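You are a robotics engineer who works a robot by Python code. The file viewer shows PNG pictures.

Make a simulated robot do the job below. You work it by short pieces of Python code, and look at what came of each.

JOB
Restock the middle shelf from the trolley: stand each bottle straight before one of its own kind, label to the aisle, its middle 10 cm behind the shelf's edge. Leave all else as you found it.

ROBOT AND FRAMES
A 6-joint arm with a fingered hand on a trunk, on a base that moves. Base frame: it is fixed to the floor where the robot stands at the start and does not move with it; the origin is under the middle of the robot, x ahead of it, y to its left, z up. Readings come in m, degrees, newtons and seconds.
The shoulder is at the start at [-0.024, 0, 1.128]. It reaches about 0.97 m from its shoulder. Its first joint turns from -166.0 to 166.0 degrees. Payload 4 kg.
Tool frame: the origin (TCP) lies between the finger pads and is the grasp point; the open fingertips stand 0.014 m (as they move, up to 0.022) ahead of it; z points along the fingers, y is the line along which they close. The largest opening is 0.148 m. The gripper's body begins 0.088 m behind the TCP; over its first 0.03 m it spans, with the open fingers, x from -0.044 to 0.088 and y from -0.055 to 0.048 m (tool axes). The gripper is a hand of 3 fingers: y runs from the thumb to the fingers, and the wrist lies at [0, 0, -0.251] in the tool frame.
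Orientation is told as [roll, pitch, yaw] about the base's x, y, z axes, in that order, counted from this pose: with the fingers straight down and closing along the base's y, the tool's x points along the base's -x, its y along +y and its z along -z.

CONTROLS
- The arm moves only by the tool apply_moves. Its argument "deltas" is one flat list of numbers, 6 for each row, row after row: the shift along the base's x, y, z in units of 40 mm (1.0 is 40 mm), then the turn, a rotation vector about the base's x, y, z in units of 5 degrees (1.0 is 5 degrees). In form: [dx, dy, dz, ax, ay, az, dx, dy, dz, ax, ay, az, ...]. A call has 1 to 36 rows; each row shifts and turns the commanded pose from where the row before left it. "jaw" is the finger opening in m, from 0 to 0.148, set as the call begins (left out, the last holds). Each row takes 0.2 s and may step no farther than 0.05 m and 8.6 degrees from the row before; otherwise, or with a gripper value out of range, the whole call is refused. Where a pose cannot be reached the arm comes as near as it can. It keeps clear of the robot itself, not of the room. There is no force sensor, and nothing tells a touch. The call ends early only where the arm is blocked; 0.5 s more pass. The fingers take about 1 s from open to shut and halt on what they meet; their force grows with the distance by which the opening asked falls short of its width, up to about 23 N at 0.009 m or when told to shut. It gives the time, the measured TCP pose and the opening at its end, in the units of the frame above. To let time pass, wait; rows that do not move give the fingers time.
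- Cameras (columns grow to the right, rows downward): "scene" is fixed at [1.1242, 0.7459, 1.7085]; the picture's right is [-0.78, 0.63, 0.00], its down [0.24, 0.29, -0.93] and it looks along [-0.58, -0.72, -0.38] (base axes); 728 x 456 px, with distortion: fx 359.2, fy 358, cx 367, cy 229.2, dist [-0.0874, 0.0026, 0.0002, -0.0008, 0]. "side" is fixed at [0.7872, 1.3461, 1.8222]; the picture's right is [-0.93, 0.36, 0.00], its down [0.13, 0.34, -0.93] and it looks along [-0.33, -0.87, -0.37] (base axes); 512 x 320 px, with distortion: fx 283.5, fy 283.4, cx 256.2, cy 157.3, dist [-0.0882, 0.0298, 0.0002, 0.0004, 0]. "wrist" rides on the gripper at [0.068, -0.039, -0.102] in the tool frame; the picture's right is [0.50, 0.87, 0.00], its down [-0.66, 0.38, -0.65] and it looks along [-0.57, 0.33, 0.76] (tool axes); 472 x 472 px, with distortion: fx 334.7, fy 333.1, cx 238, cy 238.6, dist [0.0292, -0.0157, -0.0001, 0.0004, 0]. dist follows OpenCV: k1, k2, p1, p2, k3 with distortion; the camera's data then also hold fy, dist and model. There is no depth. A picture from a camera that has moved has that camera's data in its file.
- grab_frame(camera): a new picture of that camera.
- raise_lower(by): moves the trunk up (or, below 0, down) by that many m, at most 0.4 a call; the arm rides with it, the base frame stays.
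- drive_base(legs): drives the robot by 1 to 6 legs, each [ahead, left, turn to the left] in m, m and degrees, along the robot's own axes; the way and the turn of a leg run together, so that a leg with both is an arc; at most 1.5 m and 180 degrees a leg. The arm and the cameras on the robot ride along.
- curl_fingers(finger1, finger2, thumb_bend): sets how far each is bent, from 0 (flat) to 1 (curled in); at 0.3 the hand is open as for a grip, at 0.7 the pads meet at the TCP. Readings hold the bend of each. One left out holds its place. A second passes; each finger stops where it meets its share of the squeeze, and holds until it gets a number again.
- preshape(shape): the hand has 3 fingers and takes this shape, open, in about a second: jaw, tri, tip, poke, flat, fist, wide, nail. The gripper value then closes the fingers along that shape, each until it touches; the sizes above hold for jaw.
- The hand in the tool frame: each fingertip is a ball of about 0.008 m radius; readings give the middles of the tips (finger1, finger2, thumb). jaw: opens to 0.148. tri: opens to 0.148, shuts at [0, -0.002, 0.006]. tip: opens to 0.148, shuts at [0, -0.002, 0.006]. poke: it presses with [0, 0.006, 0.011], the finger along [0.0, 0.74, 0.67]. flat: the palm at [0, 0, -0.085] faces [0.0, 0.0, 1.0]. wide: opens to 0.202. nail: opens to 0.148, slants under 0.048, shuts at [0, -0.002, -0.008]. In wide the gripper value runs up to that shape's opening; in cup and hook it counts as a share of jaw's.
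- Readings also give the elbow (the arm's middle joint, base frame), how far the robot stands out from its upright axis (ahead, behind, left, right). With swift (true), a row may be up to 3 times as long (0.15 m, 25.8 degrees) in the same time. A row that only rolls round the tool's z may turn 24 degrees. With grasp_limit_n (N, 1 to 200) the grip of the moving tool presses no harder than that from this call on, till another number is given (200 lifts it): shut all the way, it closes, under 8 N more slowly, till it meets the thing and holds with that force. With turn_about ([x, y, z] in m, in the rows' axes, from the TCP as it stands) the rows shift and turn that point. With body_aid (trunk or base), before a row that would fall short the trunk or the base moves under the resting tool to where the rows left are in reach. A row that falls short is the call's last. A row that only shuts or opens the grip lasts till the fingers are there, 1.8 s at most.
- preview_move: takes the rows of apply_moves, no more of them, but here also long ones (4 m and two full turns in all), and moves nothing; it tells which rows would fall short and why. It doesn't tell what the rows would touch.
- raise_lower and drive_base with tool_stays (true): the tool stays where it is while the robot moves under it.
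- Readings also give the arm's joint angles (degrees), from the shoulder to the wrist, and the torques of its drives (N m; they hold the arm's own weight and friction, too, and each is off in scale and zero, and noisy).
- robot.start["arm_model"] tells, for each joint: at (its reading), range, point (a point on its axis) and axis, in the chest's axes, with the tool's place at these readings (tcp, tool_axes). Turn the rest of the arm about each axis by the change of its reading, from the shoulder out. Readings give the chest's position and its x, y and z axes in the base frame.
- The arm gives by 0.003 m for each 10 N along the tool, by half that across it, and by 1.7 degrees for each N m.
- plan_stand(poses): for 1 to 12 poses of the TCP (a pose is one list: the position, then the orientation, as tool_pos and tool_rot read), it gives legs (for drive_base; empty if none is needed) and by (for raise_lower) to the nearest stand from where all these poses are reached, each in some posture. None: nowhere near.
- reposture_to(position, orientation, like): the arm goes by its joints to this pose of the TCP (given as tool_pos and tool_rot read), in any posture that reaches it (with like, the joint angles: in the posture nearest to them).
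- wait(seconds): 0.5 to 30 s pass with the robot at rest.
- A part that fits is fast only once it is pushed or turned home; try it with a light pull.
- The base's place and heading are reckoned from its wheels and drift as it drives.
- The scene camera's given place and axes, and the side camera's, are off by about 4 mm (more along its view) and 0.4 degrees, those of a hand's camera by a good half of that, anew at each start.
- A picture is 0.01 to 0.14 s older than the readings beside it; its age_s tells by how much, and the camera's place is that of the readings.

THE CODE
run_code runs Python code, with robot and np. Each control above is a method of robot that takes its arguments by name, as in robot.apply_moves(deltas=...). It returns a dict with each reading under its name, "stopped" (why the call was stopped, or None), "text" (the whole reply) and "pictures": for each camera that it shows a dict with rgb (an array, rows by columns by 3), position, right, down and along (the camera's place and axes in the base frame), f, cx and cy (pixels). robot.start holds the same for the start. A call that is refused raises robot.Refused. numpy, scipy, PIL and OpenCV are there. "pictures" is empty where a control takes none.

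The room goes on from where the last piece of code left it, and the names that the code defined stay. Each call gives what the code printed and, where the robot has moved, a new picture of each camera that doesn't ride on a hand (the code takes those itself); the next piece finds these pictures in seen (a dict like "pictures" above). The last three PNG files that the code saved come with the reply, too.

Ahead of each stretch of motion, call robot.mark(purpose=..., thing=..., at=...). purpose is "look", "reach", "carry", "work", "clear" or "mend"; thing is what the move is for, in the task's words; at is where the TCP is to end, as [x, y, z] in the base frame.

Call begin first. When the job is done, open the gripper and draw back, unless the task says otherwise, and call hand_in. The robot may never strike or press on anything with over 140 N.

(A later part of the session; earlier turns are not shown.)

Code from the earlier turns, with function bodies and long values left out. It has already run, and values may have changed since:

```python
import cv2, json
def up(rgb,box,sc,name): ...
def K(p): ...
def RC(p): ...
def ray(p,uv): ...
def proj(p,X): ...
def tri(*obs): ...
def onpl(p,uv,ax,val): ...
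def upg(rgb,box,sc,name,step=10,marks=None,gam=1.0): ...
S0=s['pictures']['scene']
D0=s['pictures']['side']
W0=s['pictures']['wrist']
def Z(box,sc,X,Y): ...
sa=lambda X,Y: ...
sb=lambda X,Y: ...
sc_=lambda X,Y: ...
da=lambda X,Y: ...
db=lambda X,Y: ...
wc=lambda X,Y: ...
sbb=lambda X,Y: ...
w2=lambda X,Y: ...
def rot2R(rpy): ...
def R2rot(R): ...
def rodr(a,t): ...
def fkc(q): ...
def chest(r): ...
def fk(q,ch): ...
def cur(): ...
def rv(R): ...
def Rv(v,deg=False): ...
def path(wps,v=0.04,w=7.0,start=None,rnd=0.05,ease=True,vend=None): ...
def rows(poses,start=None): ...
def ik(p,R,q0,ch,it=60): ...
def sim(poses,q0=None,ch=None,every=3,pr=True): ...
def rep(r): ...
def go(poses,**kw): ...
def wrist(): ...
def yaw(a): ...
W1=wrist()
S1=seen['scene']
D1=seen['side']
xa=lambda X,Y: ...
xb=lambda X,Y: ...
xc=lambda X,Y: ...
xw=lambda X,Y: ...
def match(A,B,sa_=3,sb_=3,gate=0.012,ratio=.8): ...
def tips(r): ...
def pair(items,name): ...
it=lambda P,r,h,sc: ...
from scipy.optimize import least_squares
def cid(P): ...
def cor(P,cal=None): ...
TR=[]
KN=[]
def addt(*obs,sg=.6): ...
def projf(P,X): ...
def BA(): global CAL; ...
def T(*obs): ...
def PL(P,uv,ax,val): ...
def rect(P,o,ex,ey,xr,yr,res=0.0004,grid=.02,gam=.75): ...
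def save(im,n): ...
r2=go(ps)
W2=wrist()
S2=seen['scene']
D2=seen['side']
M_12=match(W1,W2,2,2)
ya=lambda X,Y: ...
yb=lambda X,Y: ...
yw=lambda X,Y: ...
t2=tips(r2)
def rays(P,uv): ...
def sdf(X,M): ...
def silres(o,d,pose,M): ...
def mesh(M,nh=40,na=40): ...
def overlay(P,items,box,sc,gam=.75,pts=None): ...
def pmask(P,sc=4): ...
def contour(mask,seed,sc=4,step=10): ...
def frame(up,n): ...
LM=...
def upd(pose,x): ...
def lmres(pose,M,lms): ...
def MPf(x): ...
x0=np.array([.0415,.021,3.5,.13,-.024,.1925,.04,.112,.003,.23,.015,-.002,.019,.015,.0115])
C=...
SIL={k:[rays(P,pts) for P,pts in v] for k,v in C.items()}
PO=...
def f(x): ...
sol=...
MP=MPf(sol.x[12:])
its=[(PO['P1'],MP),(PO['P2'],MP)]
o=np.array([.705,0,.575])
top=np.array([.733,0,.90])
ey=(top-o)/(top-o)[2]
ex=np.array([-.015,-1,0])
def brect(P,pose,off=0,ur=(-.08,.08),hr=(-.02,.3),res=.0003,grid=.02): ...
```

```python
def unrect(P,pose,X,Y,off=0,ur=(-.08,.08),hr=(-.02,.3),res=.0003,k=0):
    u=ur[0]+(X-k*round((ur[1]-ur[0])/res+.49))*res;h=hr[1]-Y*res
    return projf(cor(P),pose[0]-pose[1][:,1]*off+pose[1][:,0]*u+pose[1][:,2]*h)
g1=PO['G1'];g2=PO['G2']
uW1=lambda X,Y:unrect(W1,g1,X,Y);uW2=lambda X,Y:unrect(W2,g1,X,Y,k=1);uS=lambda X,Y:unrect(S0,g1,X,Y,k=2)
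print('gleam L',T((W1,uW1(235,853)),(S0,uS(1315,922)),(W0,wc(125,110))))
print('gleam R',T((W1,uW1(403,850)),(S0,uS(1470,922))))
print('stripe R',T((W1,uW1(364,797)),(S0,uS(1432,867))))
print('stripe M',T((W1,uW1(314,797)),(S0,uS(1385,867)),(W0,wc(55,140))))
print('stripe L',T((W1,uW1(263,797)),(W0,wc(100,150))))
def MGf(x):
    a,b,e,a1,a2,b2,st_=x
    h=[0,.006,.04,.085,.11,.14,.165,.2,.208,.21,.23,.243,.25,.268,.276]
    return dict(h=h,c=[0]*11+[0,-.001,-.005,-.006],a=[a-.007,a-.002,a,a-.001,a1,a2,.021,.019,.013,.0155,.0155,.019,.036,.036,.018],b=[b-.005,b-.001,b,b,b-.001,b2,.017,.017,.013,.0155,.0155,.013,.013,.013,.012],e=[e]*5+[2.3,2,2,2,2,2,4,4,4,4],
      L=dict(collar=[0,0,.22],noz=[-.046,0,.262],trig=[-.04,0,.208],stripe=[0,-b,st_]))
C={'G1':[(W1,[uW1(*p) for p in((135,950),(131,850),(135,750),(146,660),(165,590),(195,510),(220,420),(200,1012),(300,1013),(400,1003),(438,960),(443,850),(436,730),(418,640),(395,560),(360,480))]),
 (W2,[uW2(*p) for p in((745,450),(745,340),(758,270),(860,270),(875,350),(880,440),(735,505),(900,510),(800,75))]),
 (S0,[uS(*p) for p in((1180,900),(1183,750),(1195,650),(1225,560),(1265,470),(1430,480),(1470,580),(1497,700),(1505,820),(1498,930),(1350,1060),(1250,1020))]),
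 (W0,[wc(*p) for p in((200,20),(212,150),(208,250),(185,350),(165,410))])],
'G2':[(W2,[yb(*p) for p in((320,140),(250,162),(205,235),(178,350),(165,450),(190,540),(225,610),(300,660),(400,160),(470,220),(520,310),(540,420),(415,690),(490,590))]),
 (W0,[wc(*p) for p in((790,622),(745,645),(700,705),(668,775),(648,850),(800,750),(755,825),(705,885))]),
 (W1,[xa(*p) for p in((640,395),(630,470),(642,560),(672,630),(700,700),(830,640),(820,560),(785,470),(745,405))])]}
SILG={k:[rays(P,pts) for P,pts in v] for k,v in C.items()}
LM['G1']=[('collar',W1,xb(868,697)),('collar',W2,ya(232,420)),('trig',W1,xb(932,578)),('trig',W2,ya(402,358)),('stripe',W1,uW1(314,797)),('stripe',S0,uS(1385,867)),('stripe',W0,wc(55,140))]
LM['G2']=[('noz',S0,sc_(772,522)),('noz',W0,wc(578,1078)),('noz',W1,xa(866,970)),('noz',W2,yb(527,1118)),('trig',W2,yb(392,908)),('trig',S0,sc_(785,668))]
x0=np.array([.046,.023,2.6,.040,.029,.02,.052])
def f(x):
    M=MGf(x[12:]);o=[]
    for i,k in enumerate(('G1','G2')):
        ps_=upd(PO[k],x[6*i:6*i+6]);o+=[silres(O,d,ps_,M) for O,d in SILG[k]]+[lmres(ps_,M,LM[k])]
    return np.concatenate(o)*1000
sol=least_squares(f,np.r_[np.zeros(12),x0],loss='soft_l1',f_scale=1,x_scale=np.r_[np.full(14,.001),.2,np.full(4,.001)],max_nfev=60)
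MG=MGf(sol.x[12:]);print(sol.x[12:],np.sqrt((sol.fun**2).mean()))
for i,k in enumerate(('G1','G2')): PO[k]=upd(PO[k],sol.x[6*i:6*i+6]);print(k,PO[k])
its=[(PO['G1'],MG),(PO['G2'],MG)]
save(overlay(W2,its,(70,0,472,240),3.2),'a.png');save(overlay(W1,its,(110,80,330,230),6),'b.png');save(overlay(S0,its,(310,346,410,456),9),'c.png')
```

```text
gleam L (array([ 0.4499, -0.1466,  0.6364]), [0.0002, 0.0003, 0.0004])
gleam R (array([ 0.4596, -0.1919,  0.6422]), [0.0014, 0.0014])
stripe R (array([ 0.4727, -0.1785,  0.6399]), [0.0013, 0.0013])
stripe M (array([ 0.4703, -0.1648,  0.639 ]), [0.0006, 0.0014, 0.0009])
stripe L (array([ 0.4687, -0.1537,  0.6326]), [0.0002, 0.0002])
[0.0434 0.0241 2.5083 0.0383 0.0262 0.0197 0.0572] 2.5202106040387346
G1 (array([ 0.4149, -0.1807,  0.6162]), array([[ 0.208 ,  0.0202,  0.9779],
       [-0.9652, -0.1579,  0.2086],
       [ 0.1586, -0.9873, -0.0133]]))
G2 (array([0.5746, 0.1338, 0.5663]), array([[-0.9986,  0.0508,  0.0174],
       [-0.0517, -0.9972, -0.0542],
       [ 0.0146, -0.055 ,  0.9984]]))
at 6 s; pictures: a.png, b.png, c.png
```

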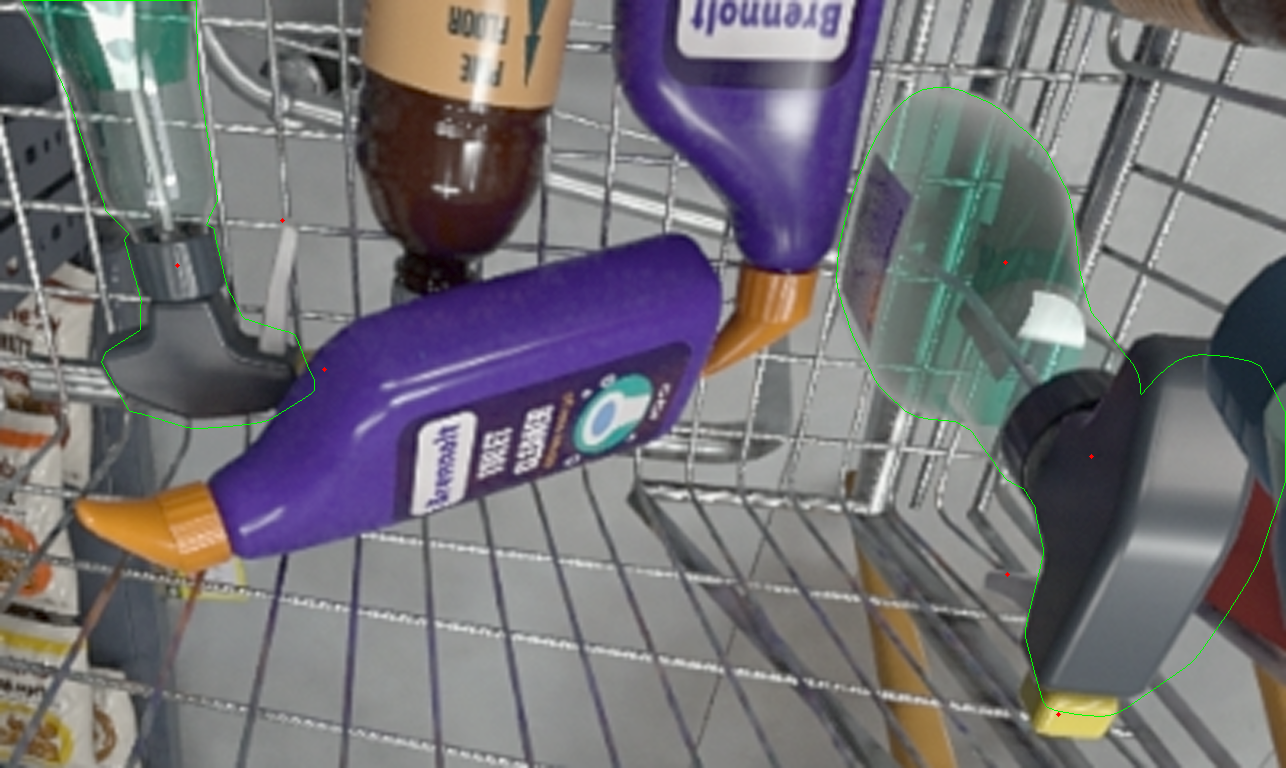

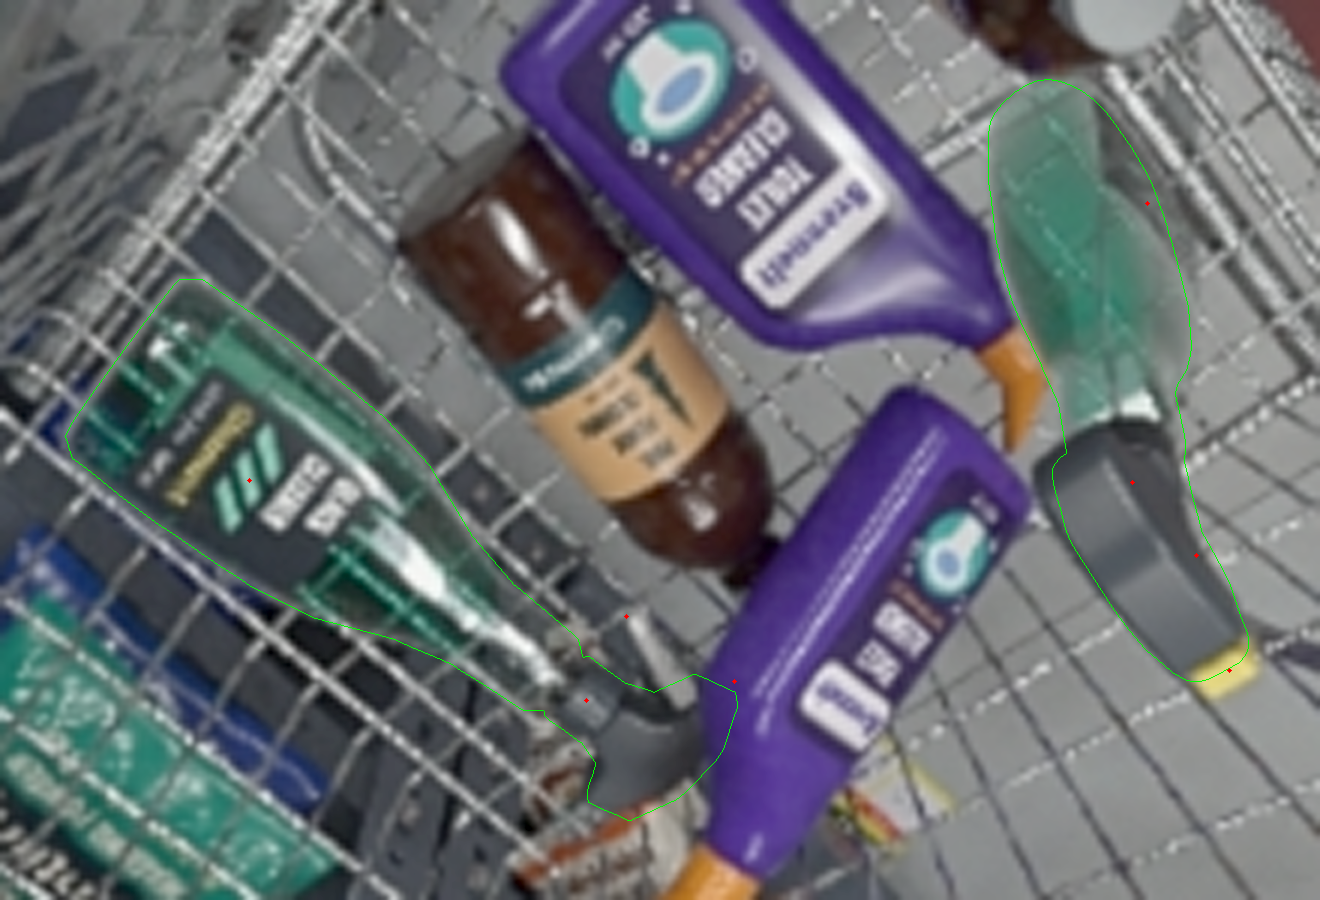

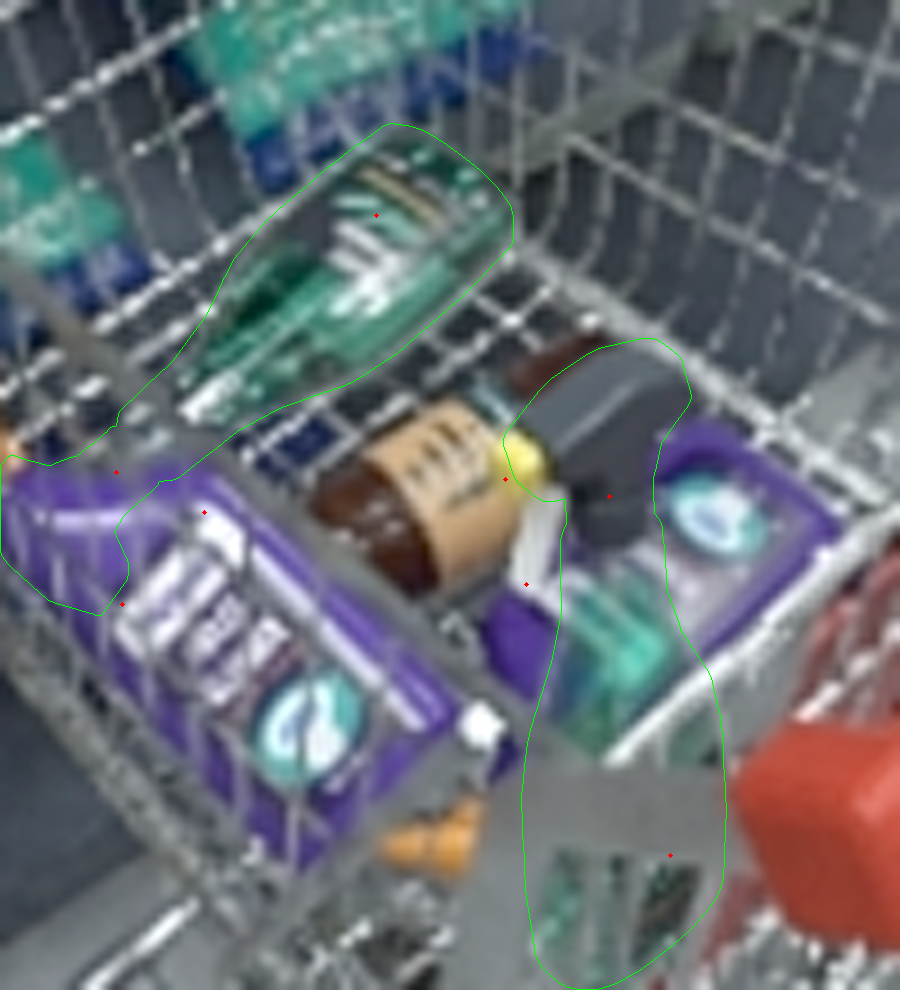

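```python
SH=dict(x0=.645,y0=-.353,k=.035,z=1.008)
def shf():
    ex=np.array([1,SH['k'],0]);ex/=np.linalg.norm(ex);return np.array([0,SH['y0']-SH['k']*SH['x0'],0]),ex,np.cross([0,0,1],ex)
o,ex,ey=shf()
save(np.vstack([rect(P,o,-ex,[0,0,1],(-.8,-.3),(.88,1.05),.0004,.02) for P in (S2,D1,W1)]),'a.png')
save(np.vstack([rect(P,o,-ex,[0,0,1],(-.35,.45),(.88,1.05),.0006,.02) for P in (S0,S1,D0,D2)]),'b.png')
save(np.vstack([rect(P,o,-ex,[0,0,1],(-.8,.45),(1.27,1.47),.0008,.02) for P in (S2,D2,D0)]),'c.png')
```

```text
at 6 s; pictures: a.png, b.png, c.png
```

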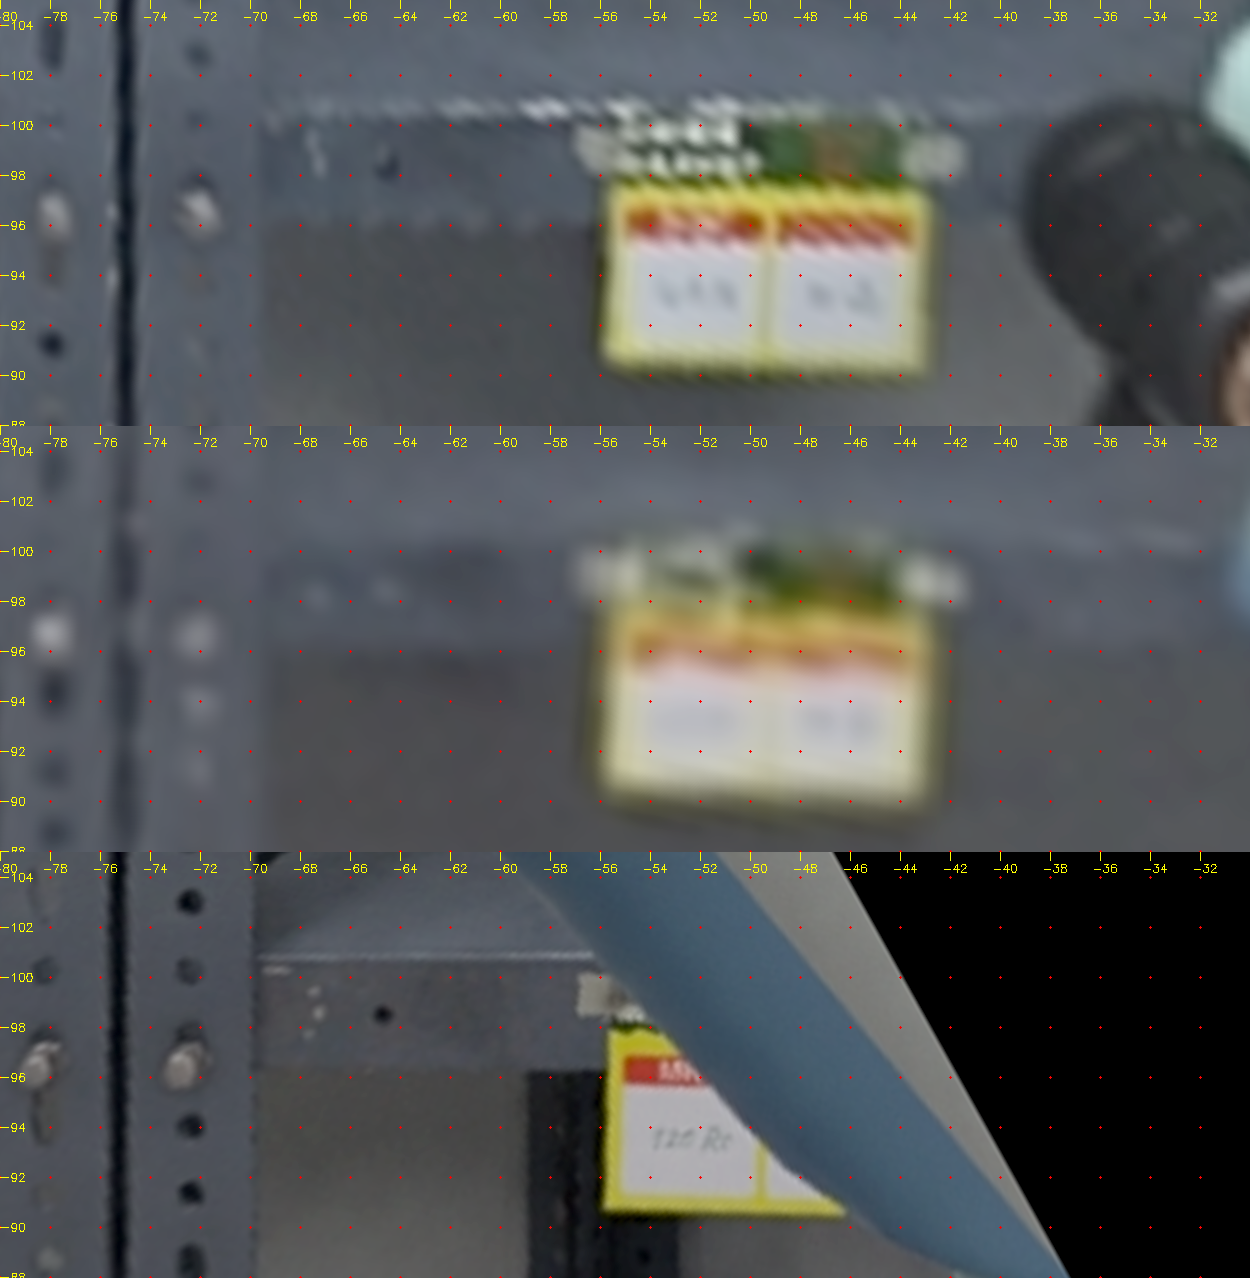

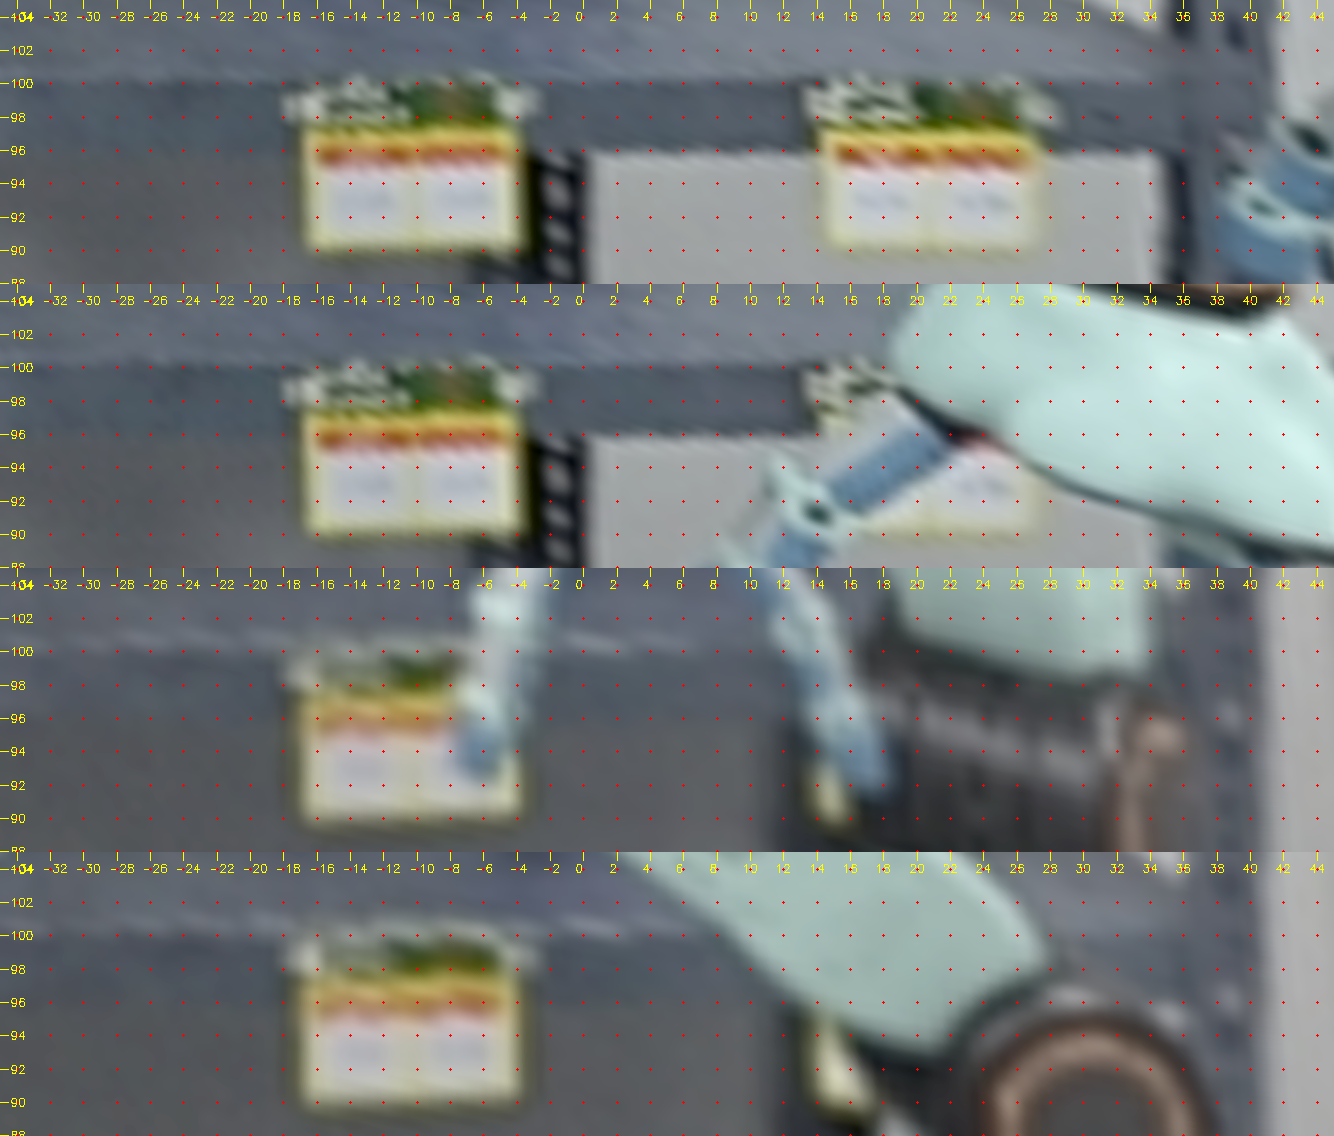

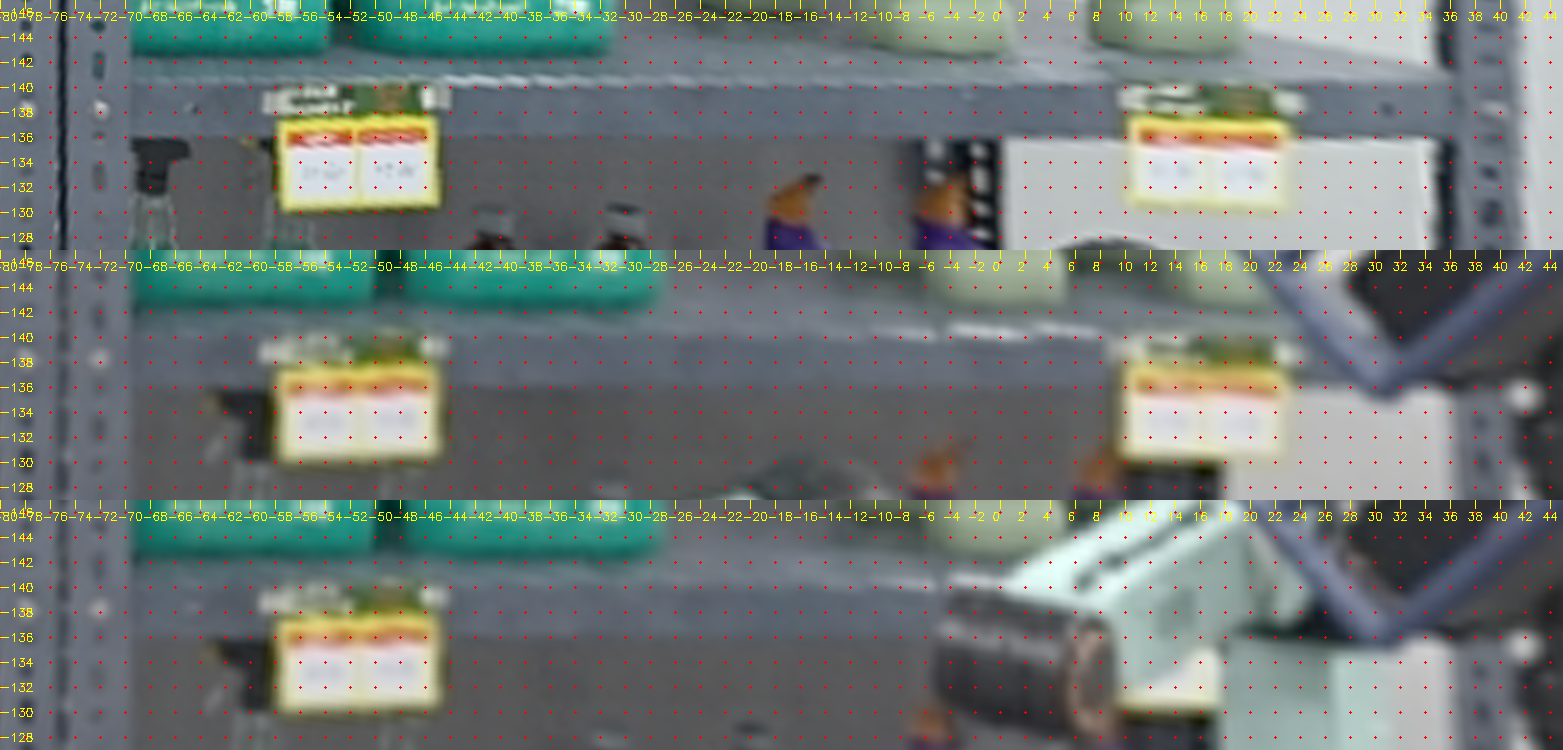

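```python
SH['z']=1.006
o,ex,ey=shf()
def shp(sx,depth,z=0): 
    o,ex,ey=shf();return o+ex*sx-ey*depth+np.array([0,0,SH['z']+z])
def tosh(p):
    o,ex,ey=shf();return np.array([(p-o)@ex,-(p-o)@ey,p[2]-SH['z']])
for nm,dep in (('a',.25),('b',.275)):
    save(np.vstack([rect(P,shp(0,dep),-ex,[0,0,1],(-.66,.36),(-.03,.29),.0007,.02) for P in (S1,D2,D1)]),nm+'.png')
```

```text
at 6 s; pictures: a.png, b.png
```

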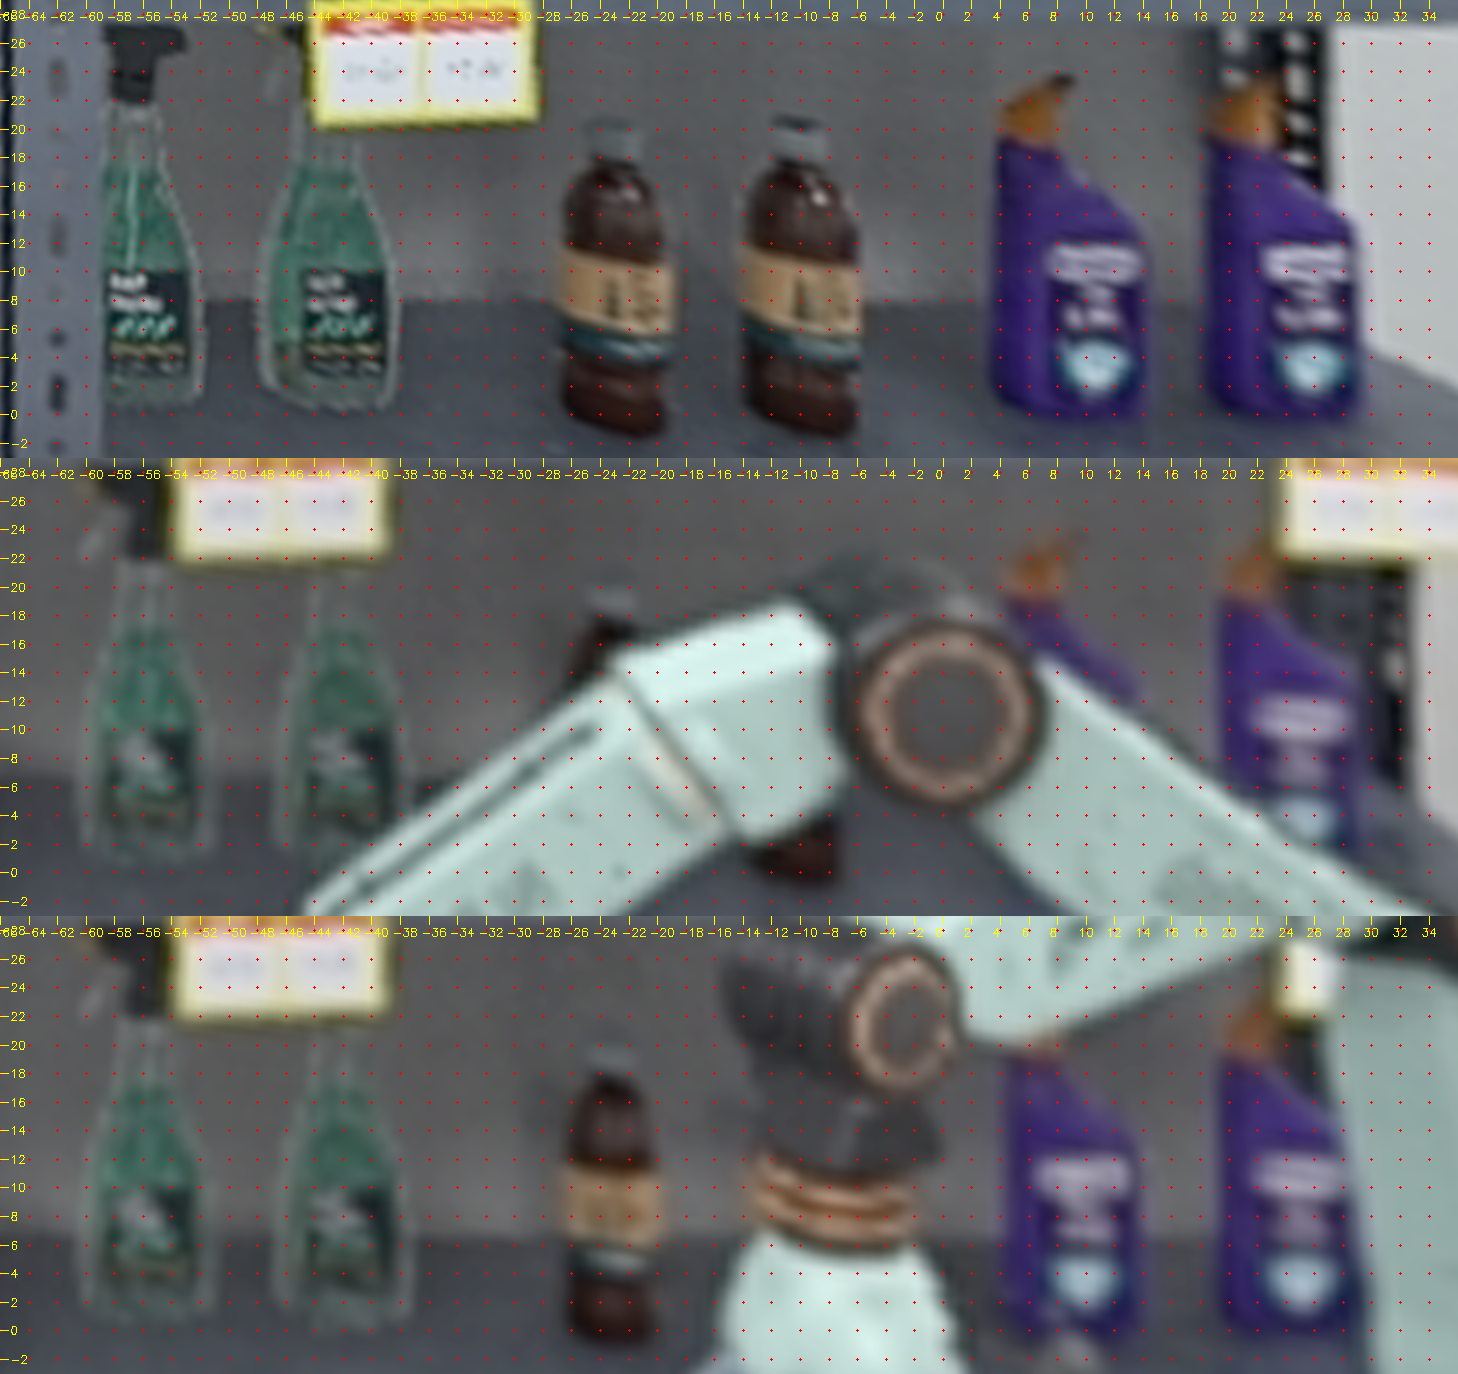

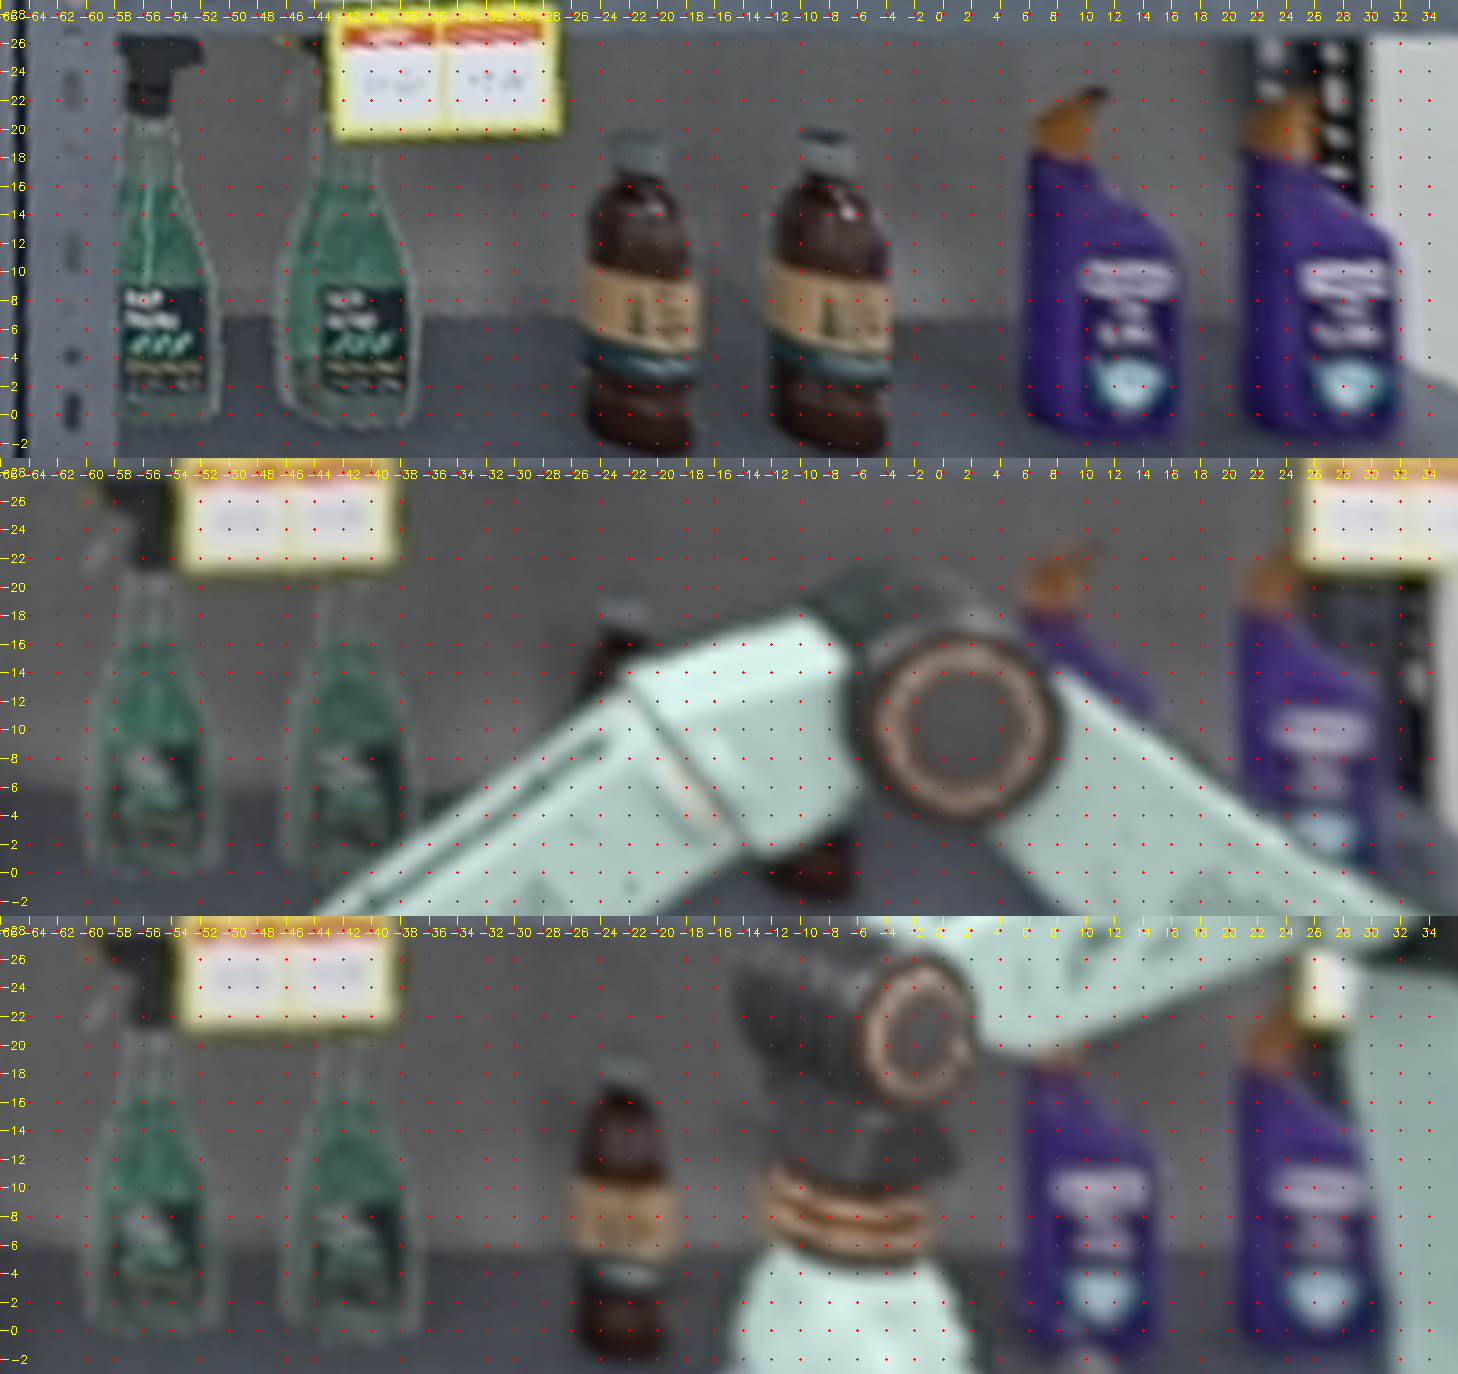

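```python
STK=dict(g1=(.555,.277),g2=(.419,.277),b1=(.233,.245),b2=(.103,.245),p1=(-.089,.25),p2=(-.238,.25))
def MBf(x):
    r_,L=x
    h=[0,.006,.132,.15,.165,.175,.178,L-.019,L-.018,L];a=[r_-.005,r_,r_,r_-.003,r_-.010,.015,.013,.013,.015,.015]
    return dict(h=h,c=[0]*10,a=a,b=a,e=[2]*10,L=dict(top=[0,0,L]))
PO['B1']=(np.array([.44,-.04,.61]),frame([1,0,.02],[0,0,1]));PO['B2']=(np.array([.472,.148,.555]),frame([0,.17,1],[1,0,0]))
C={'B1':[(W0,[wc(*p) for p in((372,200),(350,290),(325,390),(303,480),(295,540),(318,605),(410,610),(455,570),(490,480),(515,390),(535,300),(420,188),(490,215))]),
 (W1,[xa(*p) for p in((42,540),(90,605),(150,685),(215,765),(270,830),(330,862),(412,800),(385,725),(320,620),(250,535),(195,460),(90,470),(135,442))]),
 (W2,[ya(*p) for p in((518,50),(510,150),(510,260),(545,355),(568,430),(702,425),(760,350),(800,250),(825,120),(835,20))])],
'B2':[(W0,[wc(*p) for p in((885,450),(840,480),(822,540),(825,630),(845,705),(885,772),(945,765),(990,670),(978,600),(950,480))]),
 (W1,[xa(*p) for p in((520,165),(560,110),(620,92),(530,260),(590,330),(680,377),(740,120),(810,195),(825,290),(780,352))])]}
SILB={k:[rays(P,pts) for P,pts in v] for k,v in C.items()}
LM['B2']=[('top',W0,wc(914,742)),('top',W1,xa(767,288))]
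def f(x):
    M=MBf(x[12:]);o=[]
    for i,k in enumerate(('B1','B2')):
        ps_=upd(PO[k],x[6*i:6*i+6]);o+=[silres(O,d,ps_,M) for O,d in SILB[k]]+[[x[6*i+3:6*i+6]@PO[k][1][:,2]]]
    o+=[lmres(ps_,M,LM['B2'])]
    return np.concatenate(o)*1000
sol=least_squares(f,np.r_[np.zeros(12),.032,.207],loss='soft_l1',f_scale=1,x_scale=.001,max_nfev=60)
MB=MBf(sol.x[12:]);print(sol.x[12:],np.sqrt((sol.fun**2).mean()))
for i,k in enumerate(('B1','B2')): PO[k]=upd(PO[k],sol.x[6*i:6*i+6]);print(k,PO[k])
MOD={'G':MG,'P':MP,'B':MB}
its=[(PO['B1'],MB),(PO['B2'],MB)]
save(np.hstack([overlay(W0,its,(40,20,220,180),4),overlay(W1,its,(160,30,320,190),4)]),'a.png')
# B2 label, unrolled
def unroll(P,pose,r_=.0315,hr=(0,.16),res=.0004):
    th=np.radians(np.arange(-180,180,.5));h=np.arange(hr[1],hr[0],-res)
    N=np.stack([np.sin(th),-np.cos(th),0*th],-1);X=(N[None]*r_+h[:,None,None]*np.array([0,0,1.]))@pose[1].T+pose[0];Q=cor(P)
    uv=projf(Q,X).astype(np.float32);im=cv2.remap(P['rgb'],uv[...,0],uv[...,1],cv2.INTER_CUBIC);im=((im/255.)**.7*255).astype(np.uint8)
    im[((Q['position']-X)*(N@pose[1].T)[None]).sum(-1)<0]=0
    for a in range(-180,180,30): cv2.putText(im,str(a),((a+180)*2-8,22),0,.4,(255,255,0),1);cv2.line(im,((a+180)*2,0),((a+180)*2,10),(255,255,0),1)
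    return im
o,ex,ey=shf();RS=frame([0,0,1],ey)
for k,(sx,dp) in STK.items(): PO[k]=(shp(sx,dp),RS)
save(np.hstack([np.vstack([unroll(P,PO['B2']) for P in (W0,W1,D0)]),np.vstack([unroll(W1,PO['B1']),unroll(S1,PO['b1']),unroll(D0,PO['b1'])])]),'b.png')
```

```text
[0.0321 0.2053] 1.2090878195346424
B1 (array([ 0.4385, -0.0406,  0.6017]), array([[-0.0135,  0.0219,  0.9997],
       [-0.9999, -0.    , -0.0135],
       [-0.0003, -0.9998,  0.0219]]))
B2 (array([0.472 , 0.1483, 0.5604]), array([[ 0.0001, -0.9996, -0.0273],
       [ 0.9852, -0.0046,  0.1712],
       [-0.1713, -0.0269,  0.9849]]))
at 6 s; pictures: a.png, b.png
```

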